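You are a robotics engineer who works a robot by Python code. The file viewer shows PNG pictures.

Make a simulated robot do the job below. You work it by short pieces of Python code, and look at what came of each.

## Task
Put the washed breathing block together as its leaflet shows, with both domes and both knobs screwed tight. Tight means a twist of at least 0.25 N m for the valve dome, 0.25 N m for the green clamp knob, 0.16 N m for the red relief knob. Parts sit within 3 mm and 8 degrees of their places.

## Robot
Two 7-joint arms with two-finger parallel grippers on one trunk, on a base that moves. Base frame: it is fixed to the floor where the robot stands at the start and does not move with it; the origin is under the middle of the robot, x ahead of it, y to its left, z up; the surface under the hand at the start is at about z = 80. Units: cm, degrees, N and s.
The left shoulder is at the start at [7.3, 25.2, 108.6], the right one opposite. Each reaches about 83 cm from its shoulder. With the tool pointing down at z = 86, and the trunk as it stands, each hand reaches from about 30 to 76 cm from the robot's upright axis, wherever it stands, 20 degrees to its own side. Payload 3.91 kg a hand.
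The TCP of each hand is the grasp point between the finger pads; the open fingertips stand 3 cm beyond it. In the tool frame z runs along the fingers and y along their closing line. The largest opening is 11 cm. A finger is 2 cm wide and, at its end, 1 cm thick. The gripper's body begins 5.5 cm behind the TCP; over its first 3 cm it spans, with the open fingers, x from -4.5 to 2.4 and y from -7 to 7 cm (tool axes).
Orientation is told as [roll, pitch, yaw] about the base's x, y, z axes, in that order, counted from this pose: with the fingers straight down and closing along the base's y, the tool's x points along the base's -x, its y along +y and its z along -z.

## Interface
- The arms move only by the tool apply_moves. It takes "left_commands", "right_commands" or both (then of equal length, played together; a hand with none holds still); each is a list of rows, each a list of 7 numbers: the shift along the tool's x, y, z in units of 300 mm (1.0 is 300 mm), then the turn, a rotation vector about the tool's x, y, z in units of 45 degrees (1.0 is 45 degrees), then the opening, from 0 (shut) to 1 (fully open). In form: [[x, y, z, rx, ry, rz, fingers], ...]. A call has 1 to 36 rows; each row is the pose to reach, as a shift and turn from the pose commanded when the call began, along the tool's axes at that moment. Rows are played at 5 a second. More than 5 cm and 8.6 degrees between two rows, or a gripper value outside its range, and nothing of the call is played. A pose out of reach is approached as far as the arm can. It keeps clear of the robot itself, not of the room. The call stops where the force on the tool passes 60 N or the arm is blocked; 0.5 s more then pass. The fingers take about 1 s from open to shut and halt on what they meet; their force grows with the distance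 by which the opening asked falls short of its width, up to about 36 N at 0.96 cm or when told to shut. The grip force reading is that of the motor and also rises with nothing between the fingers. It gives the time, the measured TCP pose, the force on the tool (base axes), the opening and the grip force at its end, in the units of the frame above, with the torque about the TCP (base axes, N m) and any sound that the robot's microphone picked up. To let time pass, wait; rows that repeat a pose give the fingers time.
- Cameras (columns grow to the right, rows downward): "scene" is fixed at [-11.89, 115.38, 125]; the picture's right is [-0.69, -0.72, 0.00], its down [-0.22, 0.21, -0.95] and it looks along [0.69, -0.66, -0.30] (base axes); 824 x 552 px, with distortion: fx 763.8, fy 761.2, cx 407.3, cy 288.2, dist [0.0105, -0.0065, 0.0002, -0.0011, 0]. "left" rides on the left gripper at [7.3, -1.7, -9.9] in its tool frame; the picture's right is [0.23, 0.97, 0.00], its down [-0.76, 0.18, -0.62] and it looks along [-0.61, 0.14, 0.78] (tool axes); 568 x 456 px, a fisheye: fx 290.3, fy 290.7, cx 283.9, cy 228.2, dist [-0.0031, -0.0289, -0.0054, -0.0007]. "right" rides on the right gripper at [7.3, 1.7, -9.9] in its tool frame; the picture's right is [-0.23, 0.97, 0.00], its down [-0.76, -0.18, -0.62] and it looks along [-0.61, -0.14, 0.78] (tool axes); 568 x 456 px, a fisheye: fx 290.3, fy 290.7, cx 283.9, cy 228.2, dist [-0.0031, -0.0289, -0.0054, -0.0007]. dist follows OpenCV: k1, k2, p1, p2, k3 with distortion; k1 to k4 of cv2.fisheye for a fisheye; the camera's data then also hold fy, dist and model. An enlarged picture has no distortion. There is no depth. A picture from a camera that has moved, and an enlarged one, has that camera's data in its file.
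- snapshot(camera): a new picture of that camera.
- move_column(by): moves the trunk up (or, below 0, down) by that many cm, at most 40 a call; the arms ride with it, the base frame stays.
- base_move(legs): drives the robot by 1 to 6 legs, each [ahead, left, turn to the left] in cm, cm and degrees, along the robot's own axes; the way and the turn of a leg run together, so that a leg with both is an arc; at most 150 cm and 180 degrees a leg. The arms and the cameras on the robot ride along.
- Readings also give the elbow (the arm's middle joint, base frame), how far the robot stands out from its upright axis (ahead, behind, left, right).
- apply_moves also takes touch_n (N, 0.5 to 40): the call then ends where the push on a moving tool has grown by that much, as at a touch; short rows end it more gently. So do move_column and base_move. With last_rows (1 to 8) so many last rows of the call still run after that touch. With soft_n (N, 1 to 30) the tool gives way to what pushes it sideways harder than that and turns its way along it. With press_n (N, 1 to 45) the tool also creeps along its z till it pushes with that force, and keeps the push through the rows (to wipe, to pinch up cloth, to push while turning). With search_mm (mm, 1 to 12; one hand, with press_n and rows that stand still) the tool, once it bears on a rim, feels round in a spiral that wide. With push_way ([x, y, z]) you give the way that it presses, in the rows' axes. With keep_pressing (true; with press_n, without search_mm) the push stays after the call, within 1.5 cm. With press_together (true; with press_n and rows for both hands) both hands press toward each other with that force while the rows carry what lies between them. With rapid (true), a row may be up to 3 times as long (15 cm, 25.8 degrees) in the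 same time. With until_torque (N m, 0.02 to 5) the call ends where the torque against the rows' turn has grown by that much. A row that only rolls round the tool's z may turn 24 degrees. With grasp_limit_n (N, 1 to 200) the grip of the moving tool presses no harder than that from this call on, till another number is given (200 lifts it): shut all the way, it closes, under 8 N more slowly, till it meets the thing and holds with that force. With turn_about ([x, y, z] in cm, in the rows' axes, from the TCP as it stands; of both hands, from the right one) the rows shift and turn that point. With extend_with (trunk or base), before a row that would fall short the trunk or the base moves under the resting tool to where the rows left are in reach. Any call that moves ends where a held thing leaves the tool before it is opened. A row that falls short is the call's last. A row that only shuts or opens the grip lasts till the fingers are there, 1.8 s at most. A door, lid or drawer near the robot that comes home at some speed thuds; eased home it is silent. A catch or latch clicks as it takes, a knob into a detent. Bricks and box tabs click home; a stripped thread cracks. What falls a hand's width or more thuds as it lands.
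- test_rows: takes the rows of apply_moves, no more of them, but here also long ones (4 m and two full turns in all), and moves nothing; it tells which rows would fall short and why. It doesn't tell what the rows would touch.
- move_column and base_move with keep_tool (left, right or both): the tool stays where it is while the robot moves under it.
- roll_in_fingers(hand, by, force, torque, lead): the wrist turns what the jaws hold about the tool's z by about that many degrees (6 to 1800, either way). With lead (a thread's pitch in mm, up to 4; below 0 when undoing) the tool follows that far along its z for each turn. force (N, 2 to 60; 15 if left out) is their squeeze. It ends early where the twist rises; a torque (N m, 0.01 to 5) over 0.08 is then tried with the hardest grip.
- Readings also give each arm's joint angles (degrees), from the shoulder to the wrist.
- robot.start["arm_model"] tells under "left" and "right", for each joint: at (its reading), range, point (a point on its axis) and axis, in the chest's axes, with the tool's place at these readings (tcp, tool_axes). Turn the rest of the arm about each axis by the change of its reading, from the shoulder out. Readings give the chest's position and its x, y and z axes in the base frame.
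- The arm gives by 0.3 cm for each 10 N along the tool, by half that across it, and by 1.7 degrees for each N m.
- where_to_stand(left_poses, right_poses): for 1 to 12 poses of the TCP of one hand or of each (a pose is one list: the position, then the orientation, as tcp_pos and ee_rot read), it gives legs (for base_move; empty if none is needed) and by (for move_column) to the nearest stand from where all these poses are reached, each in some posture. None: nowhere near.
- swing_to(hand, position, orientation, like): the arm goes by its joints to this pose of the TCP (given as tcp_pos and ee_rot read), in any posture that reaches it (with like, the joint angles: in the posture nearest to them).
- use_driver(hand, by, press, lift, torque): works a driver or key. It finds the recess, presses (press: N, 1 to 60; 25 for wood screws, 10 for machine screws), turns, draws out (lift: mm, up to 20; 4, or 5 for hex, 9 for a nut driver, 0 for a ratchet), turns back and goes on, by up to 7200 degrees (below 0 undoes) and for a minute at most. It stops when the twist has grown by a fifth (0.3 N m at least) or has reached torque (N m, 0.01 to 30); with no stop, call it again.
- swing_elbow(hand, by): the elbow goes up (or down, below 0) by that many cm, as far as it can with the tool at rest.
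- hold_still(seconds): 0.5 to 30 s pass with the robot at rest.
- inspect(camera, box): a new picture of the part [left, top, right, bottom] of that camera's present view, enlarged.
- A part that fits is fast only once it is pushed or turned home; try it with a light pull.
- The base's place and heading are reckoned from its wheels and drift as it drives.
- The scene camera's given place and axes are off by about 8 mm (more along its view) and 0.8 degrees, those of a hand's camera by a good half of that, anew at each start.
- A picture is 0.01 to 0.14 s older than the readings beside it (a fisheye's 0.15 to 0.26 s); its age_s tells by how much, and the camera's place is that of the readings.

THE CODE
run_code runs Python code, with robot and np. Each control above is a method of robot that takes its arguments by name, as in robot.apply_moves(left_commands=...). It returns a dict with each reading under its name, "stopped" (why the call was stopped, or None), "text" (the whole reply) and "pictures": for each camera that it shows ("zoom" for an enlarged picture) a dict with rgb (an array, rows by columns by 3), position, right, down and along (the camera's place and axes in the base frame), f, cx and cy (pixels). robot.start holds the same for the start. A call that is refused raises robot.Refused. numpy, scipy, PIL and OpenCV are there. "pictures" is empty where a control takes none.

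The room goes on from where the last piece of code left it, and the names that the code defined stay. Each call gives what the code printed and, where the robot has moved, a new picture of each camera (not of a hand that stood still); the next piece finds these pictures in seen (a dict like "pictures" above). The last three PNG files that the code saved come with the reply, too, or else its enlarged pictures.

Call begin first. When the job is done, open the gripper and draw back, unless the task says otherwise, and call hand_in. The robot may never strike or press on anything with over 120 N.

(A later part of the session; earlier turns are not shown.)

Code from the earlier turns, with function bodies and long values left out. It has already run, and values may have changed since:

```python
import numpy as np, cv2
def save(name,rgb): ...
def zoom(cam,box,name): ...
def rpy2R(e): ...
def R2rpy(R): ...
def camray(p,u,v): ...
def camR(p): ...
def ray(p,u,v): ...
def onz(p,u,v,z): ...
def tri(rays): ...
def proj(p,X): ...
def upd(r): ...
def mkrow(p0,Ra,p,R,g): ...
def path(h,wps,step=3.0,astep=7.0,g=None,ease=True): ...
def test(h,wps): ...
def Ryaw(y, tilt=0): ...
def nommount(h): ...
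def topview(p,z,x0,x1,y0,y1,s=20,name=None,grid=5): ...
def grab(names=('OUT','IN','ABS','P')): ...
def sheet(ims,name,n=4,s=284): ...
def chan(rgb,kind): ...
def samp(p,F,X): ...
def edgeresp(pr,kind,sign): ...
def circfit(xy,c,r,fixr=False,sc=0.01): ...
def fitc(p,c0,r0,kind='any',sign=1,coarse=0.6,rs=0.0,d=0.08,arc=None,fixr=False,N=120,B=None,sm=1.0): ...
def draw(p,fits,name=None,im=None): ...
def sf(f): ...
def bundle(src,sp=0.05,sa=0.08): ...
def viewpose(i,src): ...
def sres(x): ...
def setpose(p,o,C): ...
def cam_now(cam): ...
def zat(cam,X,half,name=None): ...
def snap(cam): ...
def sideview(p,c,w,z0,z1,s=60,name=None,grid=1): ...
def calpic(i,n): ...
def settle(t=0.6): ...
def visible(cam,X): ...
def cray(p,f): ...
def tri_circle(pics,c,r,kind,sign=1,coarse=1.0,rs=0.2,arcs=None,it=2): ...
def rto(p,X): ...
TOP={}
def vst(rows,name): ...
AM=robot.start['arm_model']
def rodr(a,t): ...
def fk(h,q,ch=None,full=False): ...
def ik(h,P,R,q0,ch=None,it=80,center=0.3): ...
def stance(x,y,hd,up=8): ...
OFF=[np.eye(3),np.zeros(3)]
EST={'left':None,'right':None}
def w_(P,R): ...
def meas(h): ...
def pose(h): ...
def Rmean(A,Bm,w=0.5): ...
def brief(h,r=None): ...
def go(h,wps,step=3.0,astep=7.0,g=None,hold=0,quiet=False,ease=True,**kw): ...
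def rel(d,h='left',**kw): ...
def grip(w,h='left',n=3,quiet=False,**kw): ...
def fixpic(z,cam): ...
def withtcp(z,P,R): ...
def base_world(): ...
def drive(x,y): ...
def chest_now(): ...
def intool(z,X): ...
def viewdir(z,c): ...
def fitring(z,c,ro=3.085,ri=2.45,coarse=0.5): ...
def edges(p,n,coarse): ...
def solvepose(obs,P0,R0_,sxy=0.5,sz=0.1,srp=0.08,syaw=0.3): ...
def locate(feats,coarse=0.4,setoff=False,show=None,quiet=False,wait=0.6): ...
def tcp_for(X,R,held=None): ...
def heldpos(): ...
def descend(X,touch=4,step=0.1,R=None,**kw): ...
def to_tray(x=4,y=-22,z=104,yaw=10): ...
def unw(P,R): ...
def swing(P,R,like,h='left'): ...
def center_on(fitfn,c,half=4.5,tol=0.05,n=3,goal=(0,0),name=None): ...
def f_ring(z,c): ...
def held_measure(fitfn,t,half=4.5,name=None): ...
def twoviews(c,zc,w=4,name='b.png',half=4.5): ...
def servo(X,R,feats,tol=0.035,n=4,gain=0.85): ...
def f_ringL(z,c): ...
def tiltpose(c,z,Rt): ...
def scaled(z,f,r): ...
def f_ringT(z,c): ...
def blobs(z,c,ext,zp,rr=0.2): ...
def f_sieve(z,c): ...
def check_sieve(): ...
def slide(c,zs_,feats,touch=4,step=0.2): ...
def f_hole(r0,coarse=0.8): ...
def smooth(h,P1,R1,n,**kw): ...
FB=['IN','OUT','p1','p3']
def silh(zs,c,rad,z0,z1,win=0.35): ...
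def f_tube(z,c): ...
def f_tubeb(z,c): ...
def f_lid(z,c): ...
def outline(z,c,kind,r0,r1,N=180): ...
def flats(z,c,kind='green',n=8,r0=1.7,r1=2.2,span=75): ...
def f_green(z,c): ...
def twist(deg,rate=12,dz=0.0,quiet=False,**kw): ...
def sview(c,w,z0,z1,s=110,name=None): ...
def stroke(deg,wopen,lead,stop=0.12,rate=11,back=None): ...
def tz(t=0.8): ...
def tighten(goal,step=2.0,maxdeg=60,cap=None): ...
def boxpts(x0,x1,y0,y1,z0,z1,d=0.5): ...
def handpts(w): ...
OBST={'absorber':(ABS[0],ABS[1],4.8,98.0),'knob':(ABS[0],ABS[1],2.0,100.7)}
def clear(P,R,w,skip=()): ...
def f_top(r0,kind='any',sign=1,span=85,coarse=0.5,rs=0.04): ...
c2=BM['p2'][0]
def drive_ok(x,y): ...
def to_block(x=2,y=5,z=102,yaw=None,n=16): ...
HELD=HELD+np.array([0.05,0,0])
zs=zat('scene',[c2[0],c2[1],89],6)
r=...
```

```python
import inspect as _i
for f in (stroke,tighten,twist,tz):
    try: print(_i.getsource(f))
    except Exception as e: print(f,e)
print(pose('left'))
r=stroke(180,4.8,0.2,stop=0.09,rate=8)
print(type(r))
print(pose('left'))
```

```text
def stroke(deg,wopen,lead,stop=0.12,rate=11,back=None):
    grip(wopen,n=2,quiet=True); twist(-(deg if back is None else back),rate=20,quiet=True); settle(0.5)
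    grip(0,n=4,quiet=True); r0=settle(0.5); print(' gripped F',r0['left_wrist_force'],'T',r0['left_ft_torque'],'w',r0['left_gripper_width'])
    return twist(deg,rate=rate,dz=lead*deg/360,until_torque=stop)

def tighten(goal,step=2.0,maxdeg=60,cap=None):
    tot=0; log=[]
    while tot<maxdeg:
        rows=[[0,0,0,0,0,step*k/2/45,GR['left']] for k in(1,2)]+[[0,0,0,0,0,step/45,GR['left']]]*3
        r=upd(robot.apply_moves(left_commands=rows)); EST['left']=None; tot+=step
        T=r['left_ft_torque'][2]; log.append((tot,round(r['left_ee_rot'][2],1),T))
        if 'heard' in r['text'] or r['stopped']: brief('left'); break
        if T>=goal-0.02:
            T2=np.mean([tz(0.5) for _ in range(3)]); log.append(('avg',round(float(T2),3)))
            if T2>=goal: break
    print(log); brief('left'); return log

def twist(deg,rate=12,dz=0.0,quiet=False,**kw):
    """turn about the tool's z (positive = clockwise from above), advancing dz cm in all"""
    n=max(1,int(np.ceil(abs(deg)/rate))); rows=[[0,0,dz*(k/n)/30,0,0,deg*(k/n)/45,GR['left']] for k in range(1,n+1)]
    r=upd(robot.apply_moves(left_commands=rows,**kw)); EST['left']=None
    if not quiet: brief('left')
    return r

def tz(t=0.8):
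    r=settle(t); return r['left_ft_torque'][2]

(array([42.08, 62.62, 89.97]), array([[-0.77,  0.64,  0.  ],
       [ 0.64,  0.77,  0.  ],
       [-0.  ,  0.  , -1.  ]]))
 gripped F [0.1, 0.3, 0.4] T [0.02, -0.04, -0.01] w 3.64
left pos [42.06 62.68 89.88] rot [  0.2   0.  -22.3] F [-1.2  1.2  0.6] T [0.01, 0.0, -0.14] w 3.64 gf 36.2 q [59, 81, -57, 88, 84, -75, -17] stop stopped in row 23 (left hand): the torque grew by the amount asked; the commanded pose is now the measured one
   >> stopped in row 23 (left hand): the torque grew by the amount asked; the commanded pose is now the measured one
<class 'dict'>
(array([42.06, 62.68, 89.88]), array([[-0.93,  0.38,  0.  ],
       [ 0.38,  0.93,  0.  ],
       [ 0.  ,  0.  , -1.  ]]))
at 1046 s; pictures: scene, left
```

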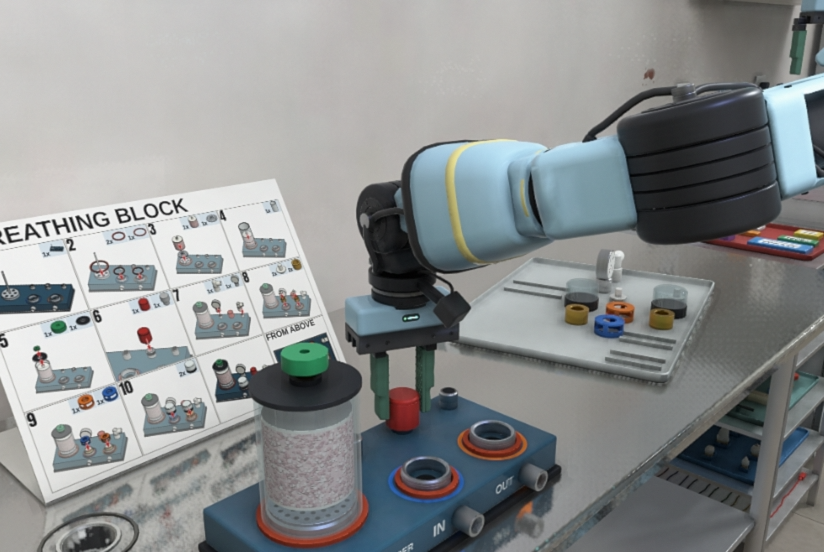

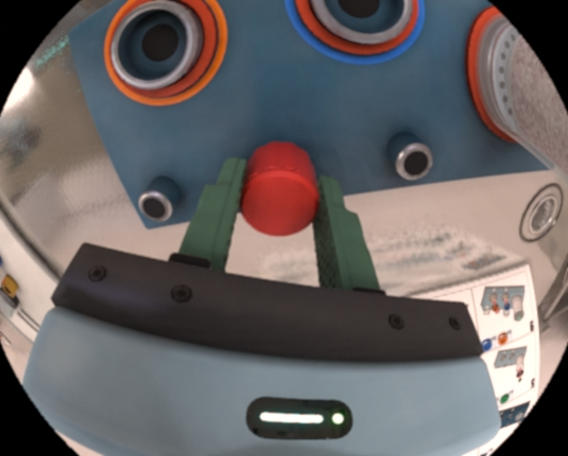

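```python
print(tz(0.8))
log=tighten(0.22,step=2.0,maxdeg=24)
```

```text
-0.1
[(2.0, -23.7, 0.09), (4.0, -25.4, 0.16), (6.0, -27.3, 0.16), (8.0, -29.5, 0.17), (10.0, -31.3, 0.21), ('avg', 0.16), (12.0, -33.1, 0.24), ('avg', 0.207), (14.0, -35.5, 0.21), ('avg', 0.213), (16.0, -37.2, 0.28), ('avg', 0.233)]
left pos [42.06 62.69 89.88] rot [  0.3   0.2 -37.7] F [ 0.4 -1.   0.6] T [0.04, 0.03, 0.22] w 3.61 gf 36.1 q [59, 81, -57, 88, 84, -75, -32] stop None
at 1062 s; pictures: scene, left
```

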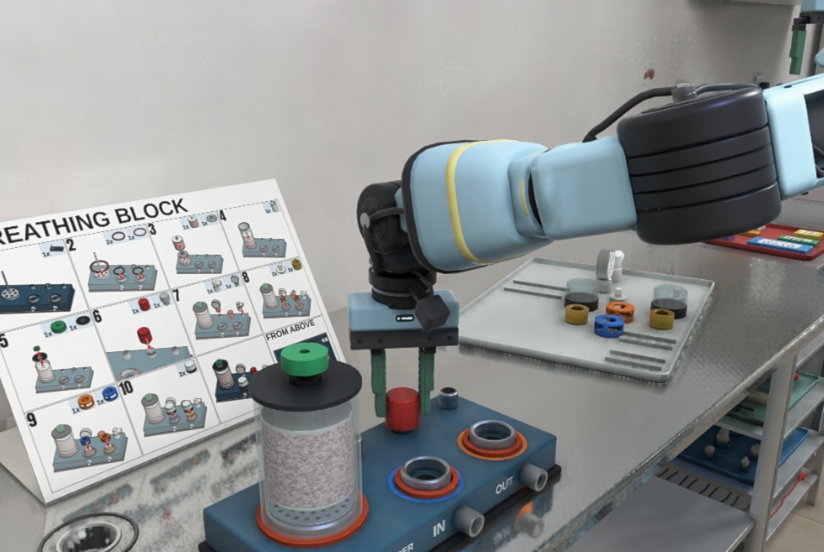

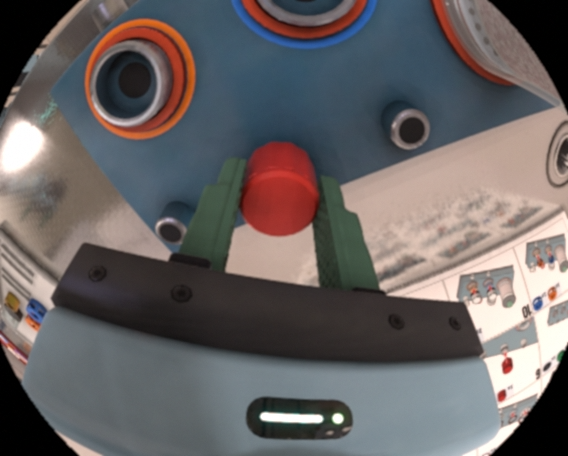

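```python
log=tighten(0.25,step=2.0,maxdeg=4)
print([tz(0.5) for _ in range(4)])
grip(5.5,n=4)
print(OBST, TOP, OFF)
```

```text
[(2.0, -39.0, 0.33), ('avg', 0.263)]
left pos [42.06 62.69 89.88] rot [  0.2   0.3 -39.6] F [ 0.4 -0.5  0. ] T [0.03, 0.02, 0.26] w 3.61 gf 35.7 q [59, 81, -57, 88, 84, -75, -34] stop None
[0.25, 0.22, 0.26, 0.26]
left pos [42.15 62.7  89.86] rot [  0.3   0.4 -40.3] F [ 0.3  0.4 -0.5] T [-0.02, -0.01, -0.01] w 5.52 gf 0.2 q [59, 81, -57, 88, 84, -75, -34] stop None
{'absorber': (np.float64(36.79952511137456), np.float64(79.21602054098132), 4.8, 98.0), 'knob': (np.float64(36.79952511137456), np.float64(79.21602054098132), 2.0, 100.7), 'p2': (np.float64(42.28), np.float64(62.7), 1.35, 88.2)} {'blue': array([47.67, 11.83, 82.65]), 'orange': array([49.8 ,  4.81, 82.65]), 'green': array([40.95, 10.41, 82.57]), 'lid': array([49.85, 22.  , 81.81]), 'cart': array([64.89, 14.44, 89.56]), 'ringA': array([38.55, 18.09, 81.57]), 'seatA': array([54.18, 11.15, 82.78]), 'seatB': array([43.28,  2.96, 82.77]), 'poppet': array([58.03, 16.76, 82.74]), 'red': array([ 56.32, -13.24,  83.81]), 'discA': array([54.92, -2.95, 82.71]), 'discB': array([ 47.51, -10.28,  82.73]), 'ringL': array([68.25,  2.45, 81.6 ]), 'ringB': array([ 49. , -16.3,  80.8]), 'tube': array([60.5, 24.5, 92. ]), 'domeA': array([57.7,  4. , 85. ]), 'domeB': array([45.7, -3.5, 85. ]), 'gauge': array([59.6, -5.7, 88. ]), 'elbow': array([ 62. , -12.8,  87. ]), 'sieve': array([72. , -8.2, 82. ])} [array([[ 1.  ,  0.01,  0.  ],
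       [-0.01,  1.  ,  0.  ],
       [ 0.  ,  0.  ,  1.  ]]), array([0.15, 0.7 , 0.  ])]
at 1069 s; pictures: scene, left
```

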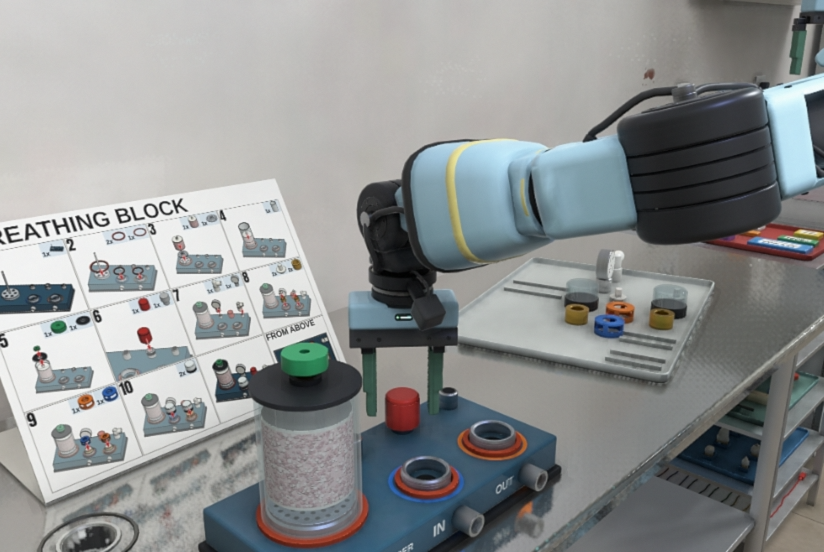

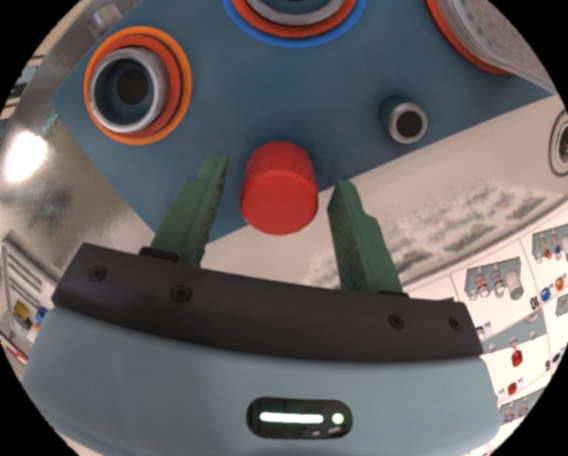

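```python
OBST['p2']=(42.28,62.7,1.9,89.1)
P,R=pose('left')
go('left',[([P[0],P[1],97],R),([42,60,103],Ryaw(0))],quiet=True)
settle(0.5)
from PIL import Image
a=robot.inspect(camera='scene',box=[10,370,250,500])['pictures']['zoom']['rgb']; Image.fromarray(a).save('a.png')
a=robot.inspect(camera='scene',box=[180,240,350,420])['pictures']['zoom']['rgb']; Image.fromarray(a).save('b.png')
a=robot.inspect(camera='scene',box=[550,235,700,345])['pictures']['zoom']['rgb']; Image.fromarray(a).save('c.png')
```

```text
at 1072 s; pictures: scene, left, a.png, b.png, c.png
```

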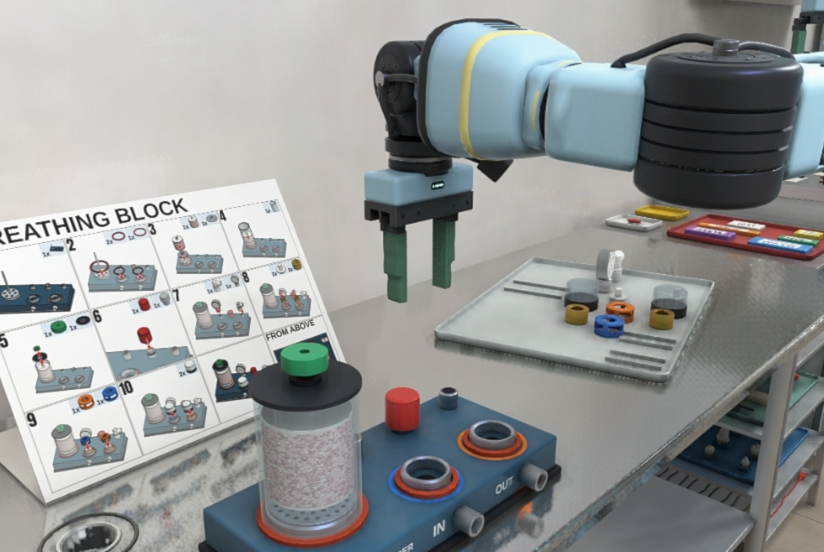

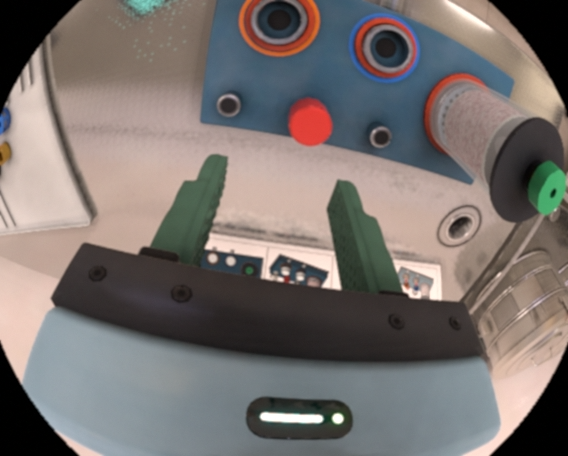

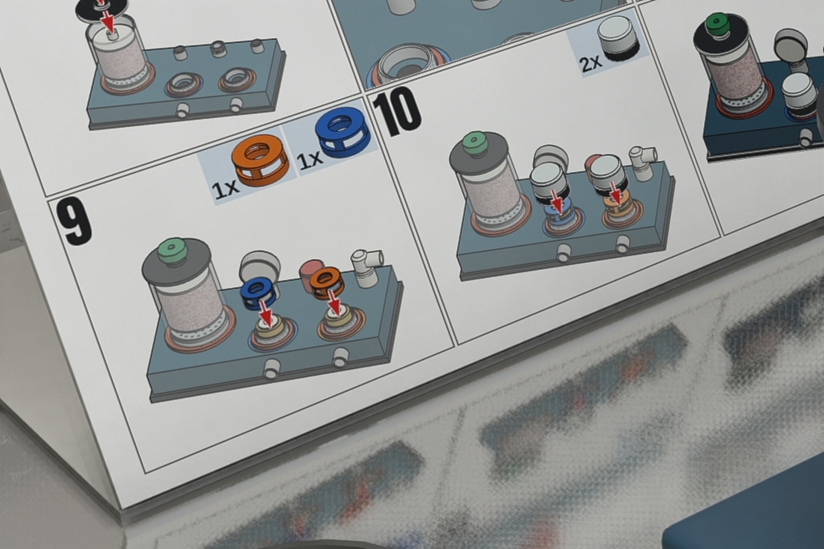

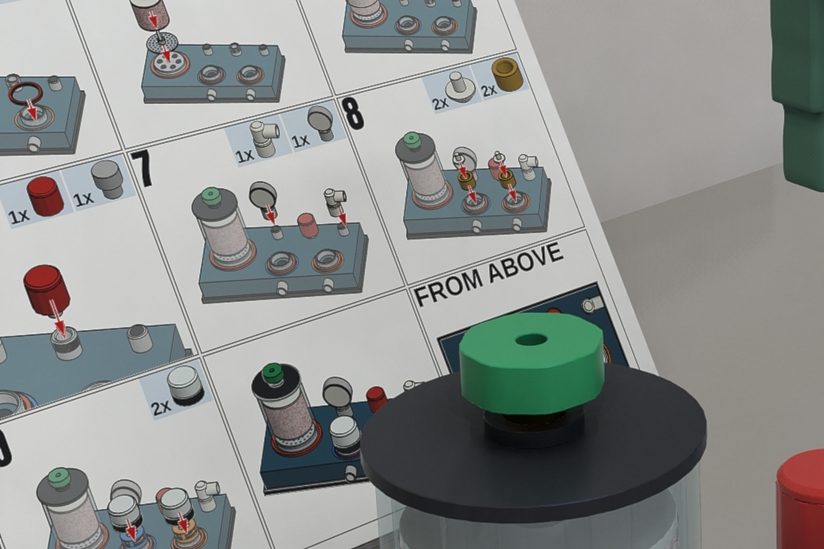

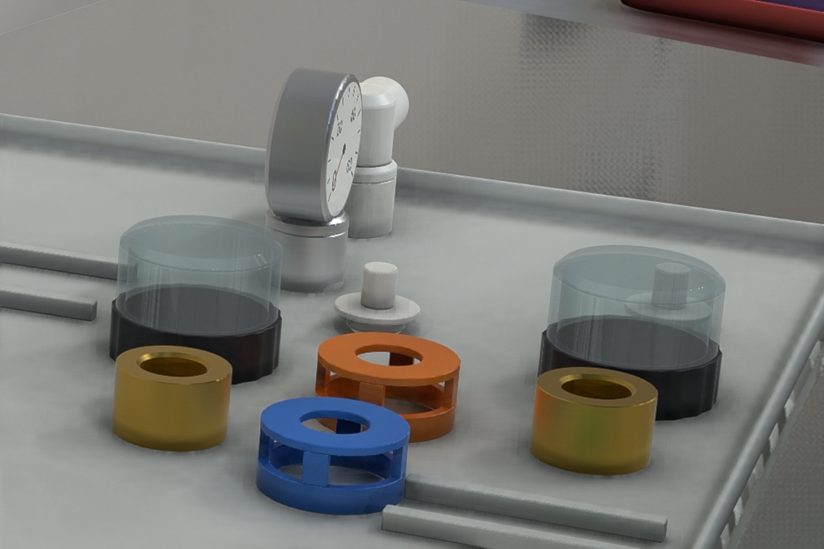

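```python
for X in ([59.7,-5.8,88],[62.4,-13.1,86],[47.5,-10.3,84],[54.9,-3,84]):
    for yaw in (-40,0,40):
        print(X,yaw,test('left',[([48,30,103],Ryaw(yaw)),([X[0],X[1],100],Ryaw(yaw)),(X,Ryaw(yaw))])[:300])
```

```text
[59.7, -5.8, 88] -40 left hand would fall short: row 2, 3 (row 2: the arm would meet the robot's body; short by 2.0 cm and 0.0 degrees; the last pose is in reach with the trunk moved by -10.0 cm; with extend_with the robot looks for a place from which the rows are in reach)
[59.7, -5.8, 88] 0 left hand would fall short: row 2, 3 (row 2: the arm would meet the robot's body; short by 2.0 cm and 0.0 degrees; the last pose is in reach with the trunk moved by -10.0 cm; with extend_with the robot looks for a place from which the rows are in reach)
[59.7, -5.8, 88] 40 left hand would fall short: row 2, 3 (row 2: the arm would meet the robot's body; short by 2.0 cm and 0.0 degrees; the last pose is in reach with the trunk moved by -10.0 cm; with extend_with the robot looks for a place from which the rows are in reach)
[62.4, -13.1, 86] -40 left hand would fall short: row 2, 3 (row 2: the arm would meet the robot's body; short by 10.0 cm and 0.0 degrees; no clear posture reaches the last pose from here; it does with the base 7.1 cm ahead and -7.1 to the left and the trunk moved by -15.0; with extend_with the robot looks for a place fro
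[62.4, -13.1, 86] 0 left hand would fall short: row 2, 3 (row 2: the arm would meet the robot's body; short by 10.0 cm and 0.0 degrees; no clear posture reaches the last pose from here; it does with the base 7.1 cm ahead and -7.1 to the left and the trunk moved by -15.0; with extend_with the robot looks for a place fro
[62.4, -13.1, 86] 40 left hand would fall short: row 2, 3 (row 2: the arm would meet the robot's body; short by 10.0 cm and 0.0 degrees; no clear posture reaches the last pose from here; it does with the base 7.1 cm ahead and -7.1 to the left and the trunk moved by -15.0; with extend_with the robot looks for a place fro
[47.5, -10.3, 84] -40 every row is in reach
[47.5, -10.3, 84] 0 every row is in reach
[47.5, -10.3, 84] 40 every row is in reach
[54.9, -3, 84] -40 every row is in reach
[54.9, -3, 84] 0 every row is in reach
[54.9, -3, 84] 40 every row is in reach
at 1072 s; pictures: scene
```

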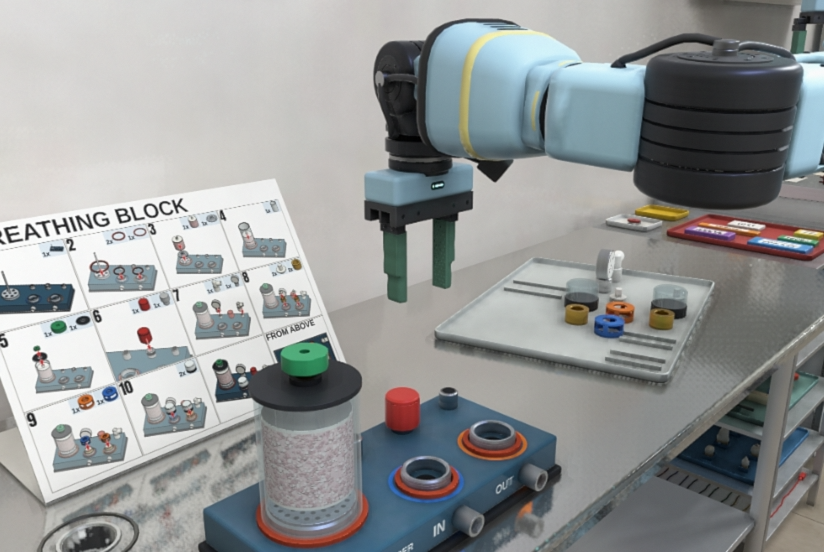

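```python
to_tray(4,-26,z=104,yaw=10)
go('left',([59.5,-7,100],Ryaw(10)),quiet=True); settle(0.6)
z=zat('left',[60.5,-9,85],8,'a.png')
topview(z,88.0,54,67,-17,-1,s=45,name='b.png',grid=1)
print(pose('left'))
```

```text
base [  4.12 -26.26  -0.7 ]
left pos [ 45.91  15.67 104.25] rot [-0.1  0.1  9.8] F [-0.3  0.3 -0.5] T [0.02, -0.01, -0.02] w 5.52 gf 0.0 q [74, 73, -48, 110, 85, -102, 43] stop None
(array([59.44, -7.07, 99.96]), array([[-0.99, -0.17, -0.  ],
       [-0.17,  0.99, -0.  ],
       [ 0.  , -0.  , -1.  ]]))
at 1082 s; pictures: scene, right, left, a.png, b.png
```

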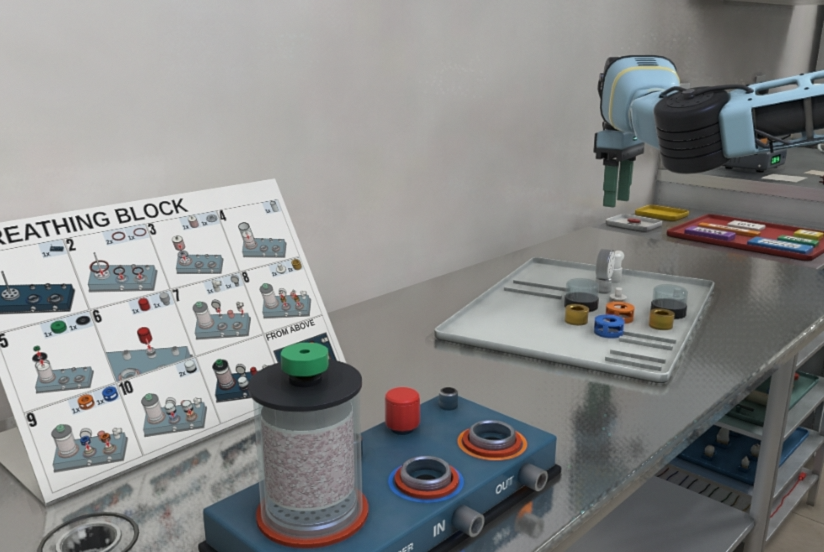

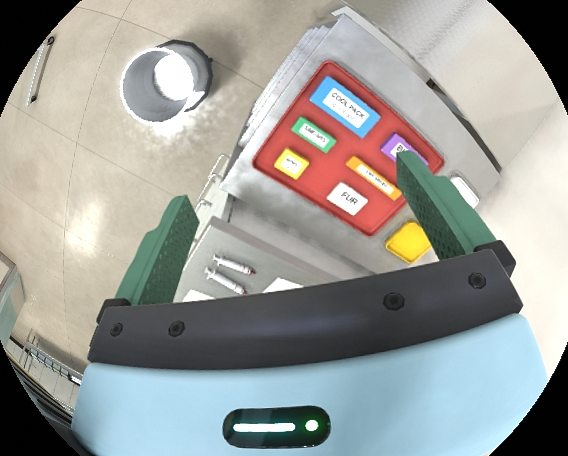

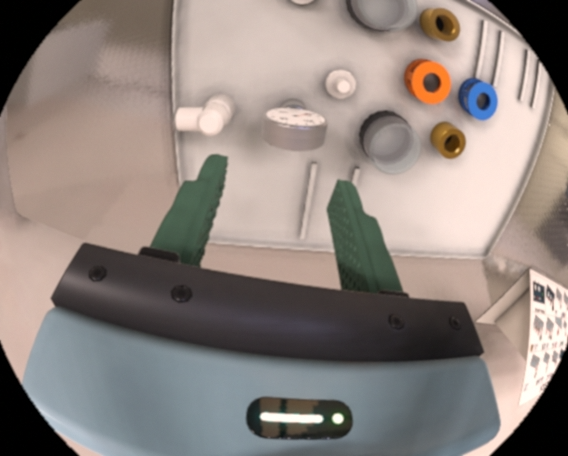

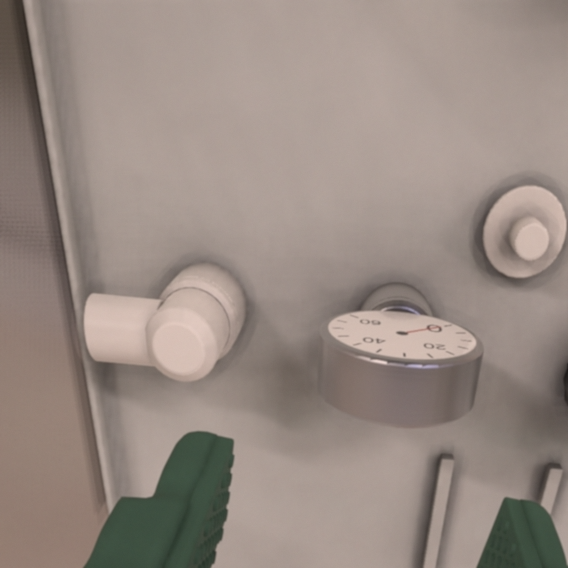

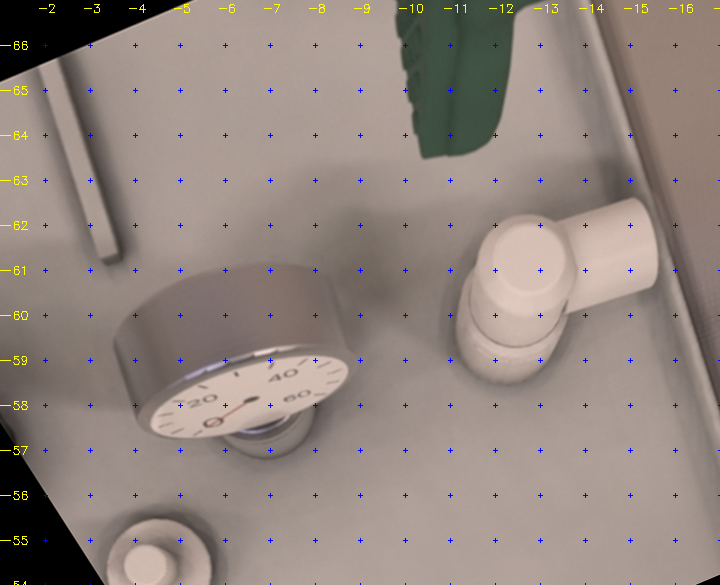

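```python
zg1=zat('left',[59.7,-5.8,85],4.2); ze1=zat('left',[62,-13.5,84],4.2)
brief('left'); print(AM['left']['rg'])
print(test('left',[([59.7,-5.9,97],Ryaw(60)),([59.7,-5.9,97],Ryaw(109)),([59.7,-5.9,87],Ryaw(109))]))
print(test('left',[([62.2,-13,97],Ryaw(60)),([62.2,-13,97],Ryaw(109)),([62.2,-13,85],Ryaw(109))]))
vst([[zg1['rgb'],ze1['rgb']]],'a.png')
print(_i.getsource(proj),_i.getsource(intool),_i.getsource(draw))
```

```text
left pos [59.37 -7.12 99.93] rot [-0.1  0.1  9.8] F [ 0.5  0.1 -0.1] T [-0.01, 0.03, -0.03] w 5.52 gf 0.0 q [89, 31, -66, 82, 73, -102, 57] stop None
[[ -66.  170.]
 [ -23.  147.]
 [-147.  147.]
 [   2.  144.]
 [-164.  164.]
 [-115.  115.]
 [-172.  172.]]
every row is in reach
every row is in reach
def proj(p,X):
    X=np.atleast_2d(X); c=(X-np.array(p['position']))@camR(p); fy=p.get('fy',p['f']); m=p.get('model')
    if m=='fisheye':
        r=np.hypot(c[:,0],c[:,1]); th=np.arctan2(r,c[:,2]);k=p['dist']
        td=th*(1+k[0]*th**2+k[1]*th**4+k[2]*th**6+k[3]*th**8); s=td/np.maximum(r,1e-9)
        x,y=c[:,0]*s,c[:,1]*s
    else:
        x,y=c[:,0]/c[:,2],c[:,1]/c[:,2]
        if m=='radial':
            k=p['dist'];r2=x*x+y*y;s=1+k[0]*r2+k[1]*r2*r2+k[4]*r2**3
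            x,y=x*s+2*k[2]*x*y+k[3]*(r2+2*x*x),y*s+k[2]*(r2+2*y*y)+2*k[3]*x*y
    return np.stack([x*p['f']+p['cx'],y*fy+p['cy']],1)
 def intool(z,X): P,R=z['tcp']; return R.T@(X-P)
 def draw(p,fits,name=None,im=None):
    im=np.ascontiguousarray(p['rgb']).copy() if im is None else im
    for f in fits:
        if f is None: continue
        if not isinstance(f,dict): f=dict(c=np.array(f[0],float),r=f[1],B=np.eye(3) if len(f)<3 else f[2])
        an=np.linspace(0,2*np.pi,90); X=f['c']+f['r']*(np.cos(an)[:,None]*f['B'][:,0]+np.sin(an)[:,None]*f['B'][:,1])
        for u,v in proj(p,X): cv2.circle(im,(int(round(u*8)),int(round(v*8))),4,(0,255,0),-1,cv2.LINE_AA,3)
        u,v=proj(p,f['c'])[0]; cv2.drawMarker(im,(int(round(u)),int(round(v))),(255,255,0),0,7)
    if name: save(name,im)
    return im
at 1082 s; pictures: scene, a.png
```

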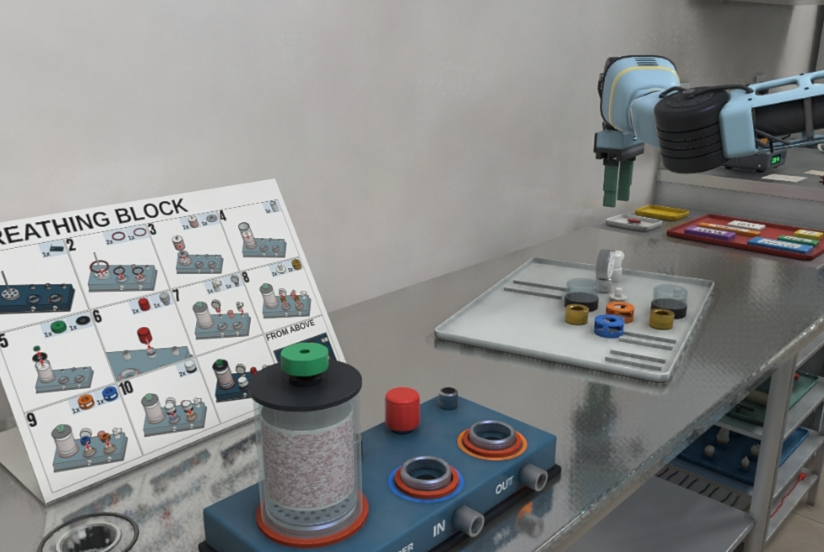

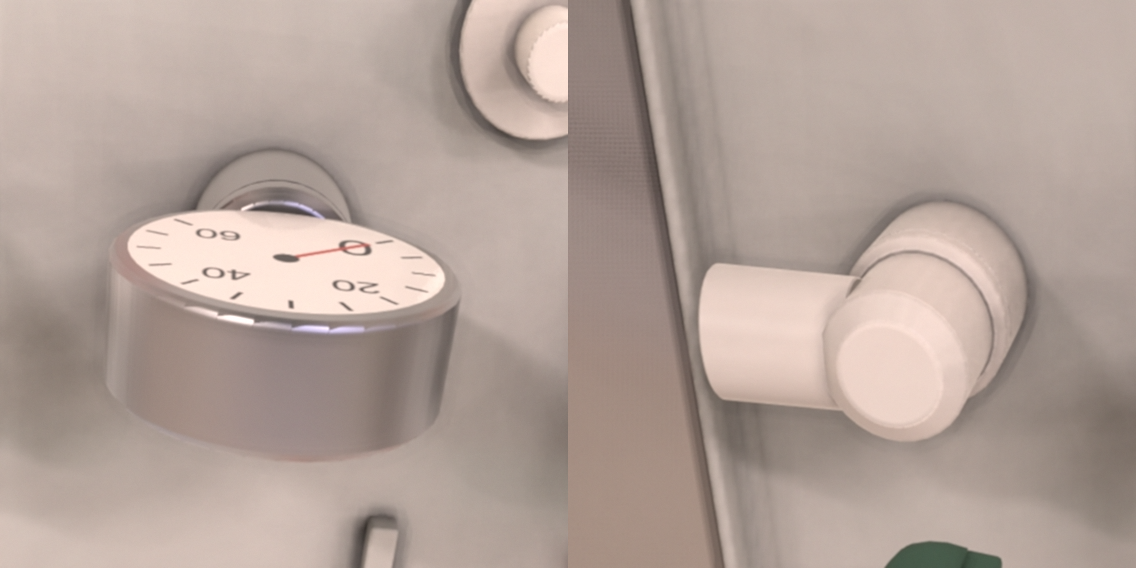

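```python
ZG=[zg1]; ZE=[ze1]
for yaw in (20,65,109):
    go('left',([59.6,-6.0,94.5],Ryaw(yaw)),astep=8,quiet=True); settle(0.6)
    ZG.append(zat('left',[59.7,-5.9,85],4.4))
    try: ZE.append(zat('left',[62,-13.5,84],4.2))
    except Exception as e: print(e)
brief('left')
from scipy.optimize import least_squares
def Bv(yaw):
    a=np.radians(yaw); n=np.array([-np.cos(a),-np.sin(a),0]); u=np.array([np.sin(a),-np.cos(a),0]); v=np.array([0,0,1.]); return np.stack([u,v,n],1)
def backproj(p,X,c,n):
    o=np.array(p['position']); d=X-o; return o+d*(((c-o)@n)/(d@n))[:,None]
def fitdial(Z,c,yaw,r=2.62,coarse=0.7,B_=Bv):
    for it in range(2):
        fs=[fitc(z,c,r,'bright',1,coarse=coarse if it==0 else 0.25,rs=0.08,B=B_(yaw),d=0.12) for z in Z]
        def res(x):
            out=[]
            for z,f in zip(Z,fs):
                Q=backproj(z,f['pts'],x[:3],B_(x[3])[:,2]); out.append(np.linalg.norm(Q-x[:3],axis=1)-x[4])
            return np.concatenate(out)
        s=least_squares(res,[*c,yaw,r],loss='soft_l1',f_scale=0.03); c=s.x[:3]; yaw=s.x[3]; r=s.x[4]
        print(np.round(s.x,3).tolist(),'rms',np.sqrt(np.mean(s.fun**2)).round(3),[round(f['inl'],2) for f in fs])
    return c,yaw,r
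cD,yD,rD=fitdial(ZG[:3],np.array([58.6,-6.3,85.6]),19.)
sheet([draw(z,[(cD,rD,Bv(yD))]) for z in ZG],'a.png',n=2,s=520)
```

```text
left pos [59.53 -6.1  94.63] rot [ -0.2  -0.1 109. ] F [-0.1  0.5  0.7] T [0.02, -0.02, 0.0] w 5.52 gf 0.0 q [78, 29, -57, 81, 62, -102, 151] stop None
[58.697, -6.177, 85.844, 18.102, 2.497] rms 0.071 [np.float64(0.31), np.float64(0.46), np.float64(0.28)]
[58.725, -6.181, 85.802, 17.667, 2.475] rms 0.071 [np.float64(0.46), np.float64(0.55), np.float64(0.28)]
at 1089 s; pictures: scene, left, a.png
```

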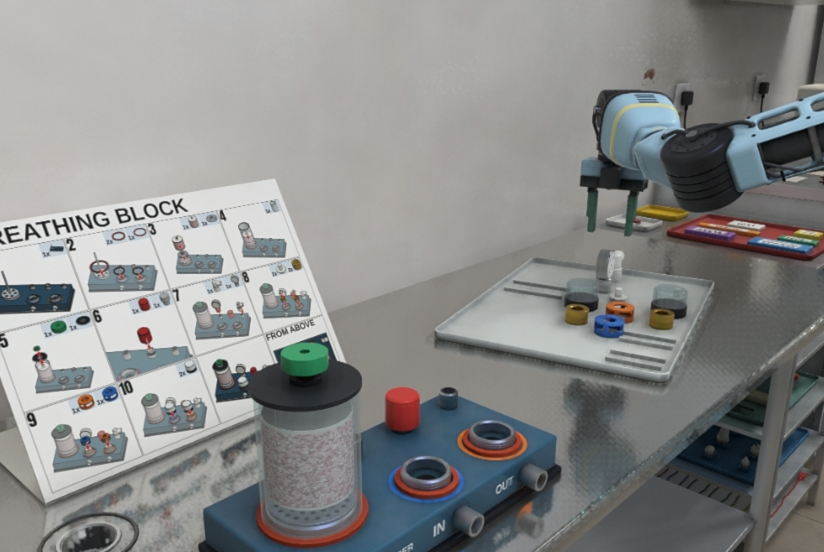

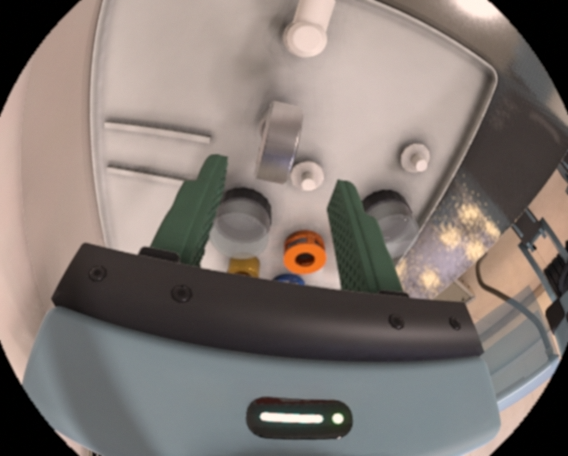

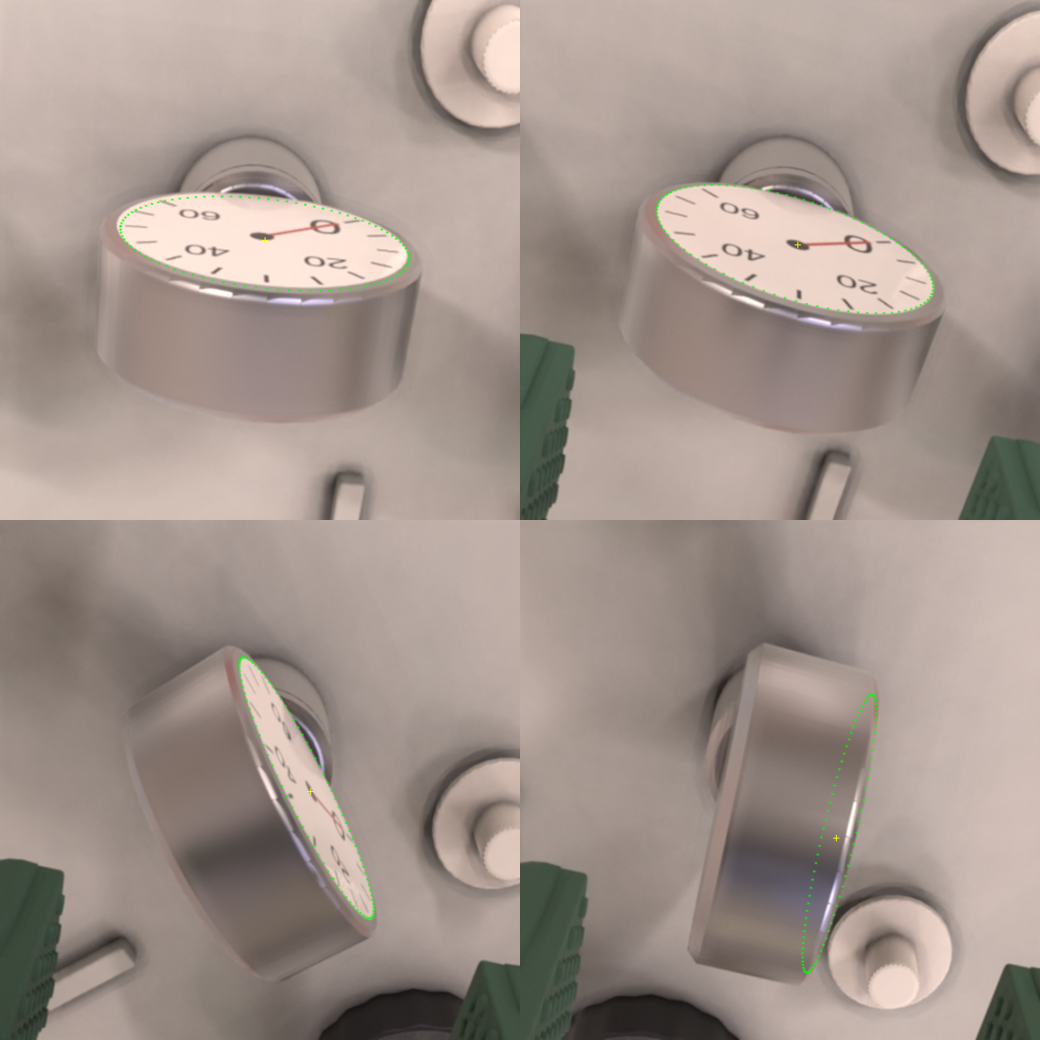

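```python
ims=[]
for z in ZG[:3]:
    c0=np.array([59.77,-5.85,80.5]); a=viewdir(z,c0)
    f=fitc(z,c0,1.47,'bright',1,coarse=0.4,rs=0.06,arc=(a+180-65,a+180+65)); f2=fitc(z,c0,1.47,'bright',1,coarse=0.4,rs=0.06,arc=(a-65,a+65))
    print(a,[(np.round(g['c'],2).tolist(),round(g['r'],2),round(g['inl'],2)) for g in (f,f2) if g])
    ims.append(draw(z,[(c0,1.47),(c0+[0,0,1.9],1.47),(c0+[0,0,2.3],1.4)]))
sheet(ims,'a.png',n=3,s=480)
sheet([z['rgb'] for z in ZE],'b.png',n=2,s=480)
```

```text
28.346027848464786 [([59.83, -5.89, 80.5], np.float64(1.48), np.float64(1.0)), ([60.13, -5.85, 80.5], np.float64(1.41), np.float64(0.35))]
31.70632740325219 [([59.87, -5.8, 80.5], np.float64(1.48), np.float64(1.0)), ([59.95, -5.62, 80.5], np.float64(1.76), np.float64(0.26))]
75.23173867333014 [([59.9, -5.71, 80.5], np.float64(1.57), np.float64(0.63)), ([59.93, -6.25, 80.5], np.float64(2.04), np.float64(0.23))]
at 1089 s; pictures: a.png, b.png
```

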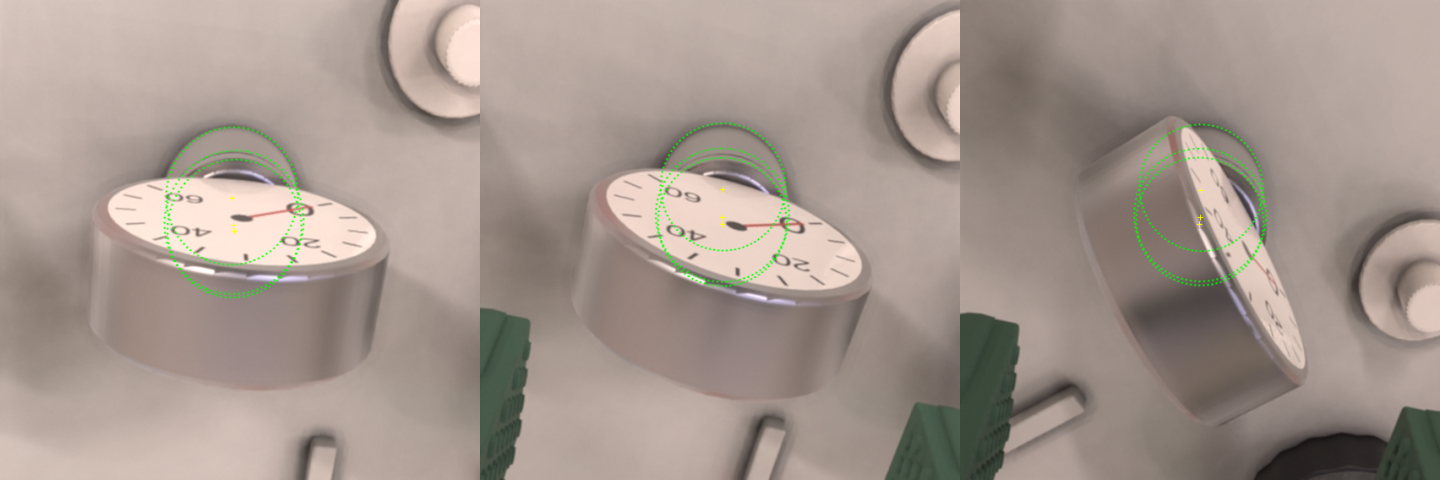

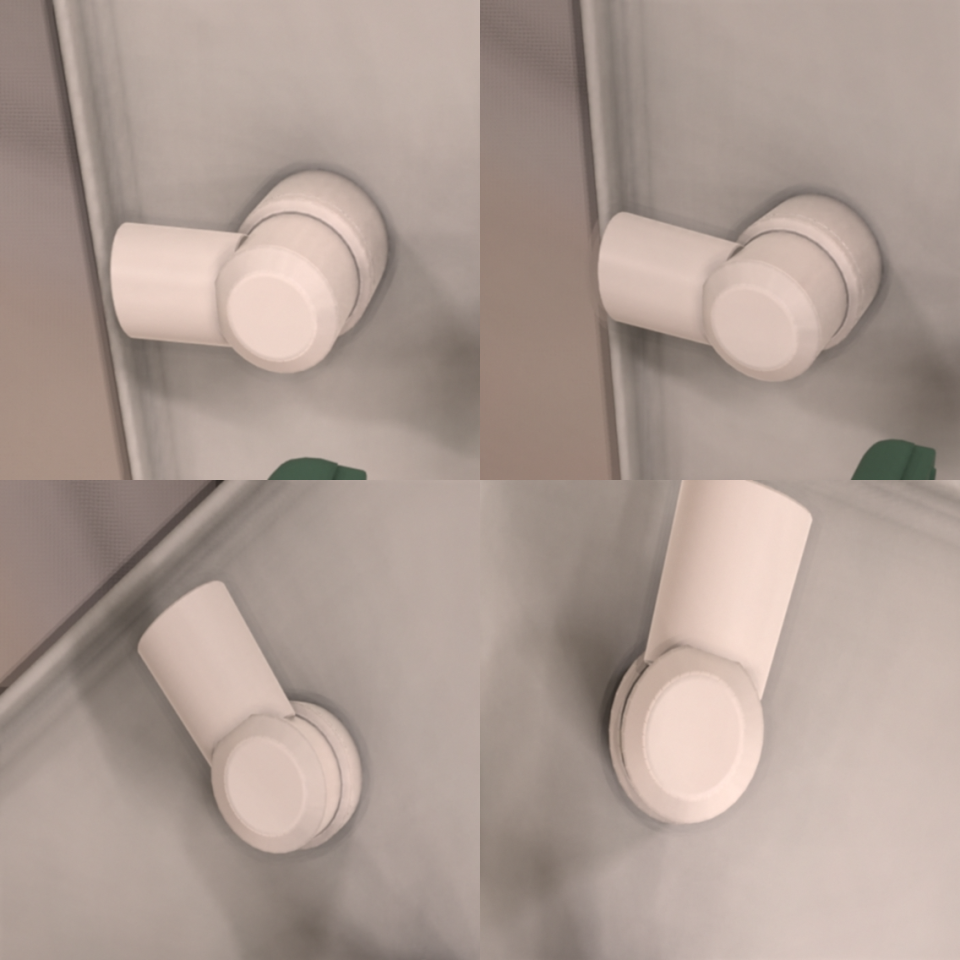

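```python
for zt in (91.5,92.3,93):
    print(zt,clear([42.05,70.09,zt],Ryaw(91.65),4.0))
Rg=Ryaw(107.7); cG=np.array([59.83,-5.85])
grip(4.2,n=2,quiet=True)
go('left',([*cG,92.5],Rg),hold=2,quiet=True); settle(0.6)
z=zat('left',[*cG,85.7],4.4); P,R=z['tcp']; print(P,R2rpy(R))
def gmodel(c,yaw,z0=80.44):
    B=Bv(yaw); h=np.array([c[0],c[1],z0+5.28])
    return [(h+1.1*B[:,2],2.6,B),(h-1.1*B[:,2],2.6,B),(h+0.88*B[:,2],2.82,B),(h-0.88*B[:,2],2.82,B),(np.array([c[0],c[1],z0]),1.48)]
draw(z,gmodel(cG,17.7),'a.png')
```

```text
91.5 {'absorber': 0.7, 'knob': 3.5, 'p2': 4.8}
92.3 {'absorber': 0.7, 'knob': 3.5, 'p2': 4.8}
93 {'absorber': 0.9, 'knob': 3.5, 'p2': 4.9}
[59.91 -5.86 92.4 ] [  0.29   0.06 107.96]
at 1091 s; pictures: scene, left, a.png
```

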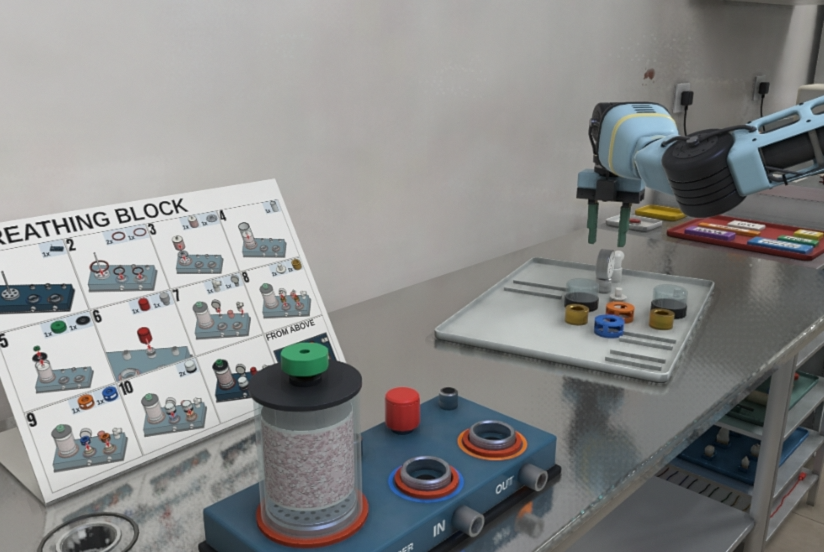

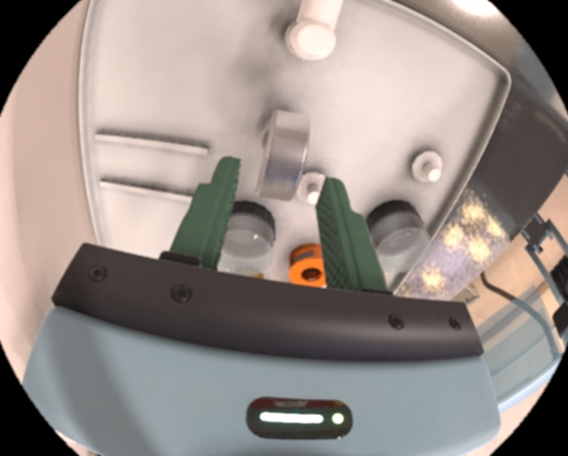

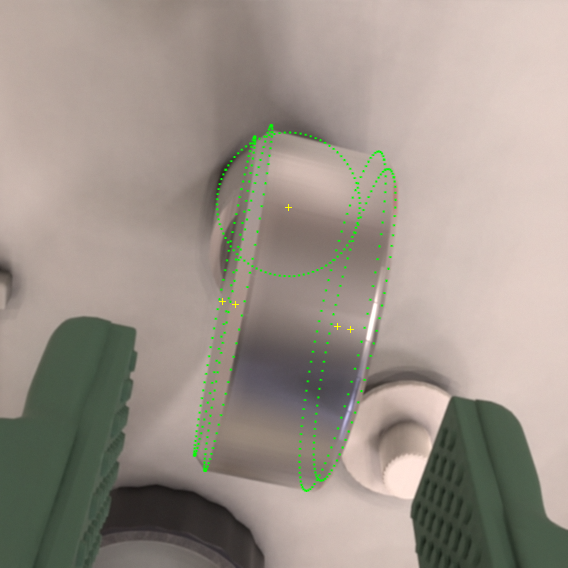

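```python
EST['left']=z['tcp']
go('left',([cG[0]-0.03,cG[1]-0.01,87.6],Rg),step=0.5,touch_n=2.5,ease=False); settle(0.6)
z=zat('left',[*cG,85.7],4.4); P,R=z['tcp']; print(P,R2rpy(R),intool(z,np.array([*cG,80.44])))
a=draw(z,gmodel(cG,17.7)); save('a.png',a)
```

```text
left pos [59.69 -5.85 87.59] rot [ -0.1  -0.3 107.4] F [0.  0.9 0.3] T [0.02, -0.02, 0.01] w 4.19 gf 0.0 q [74, 28, -60, 75, 58, -94, 147] stop None
[59.75 -5.84 87.61] [ -0.15  -0.25 107.47] [ 0.07 -0.06  7.17]
at 1094 s; pictures: scene, left, a.png
```

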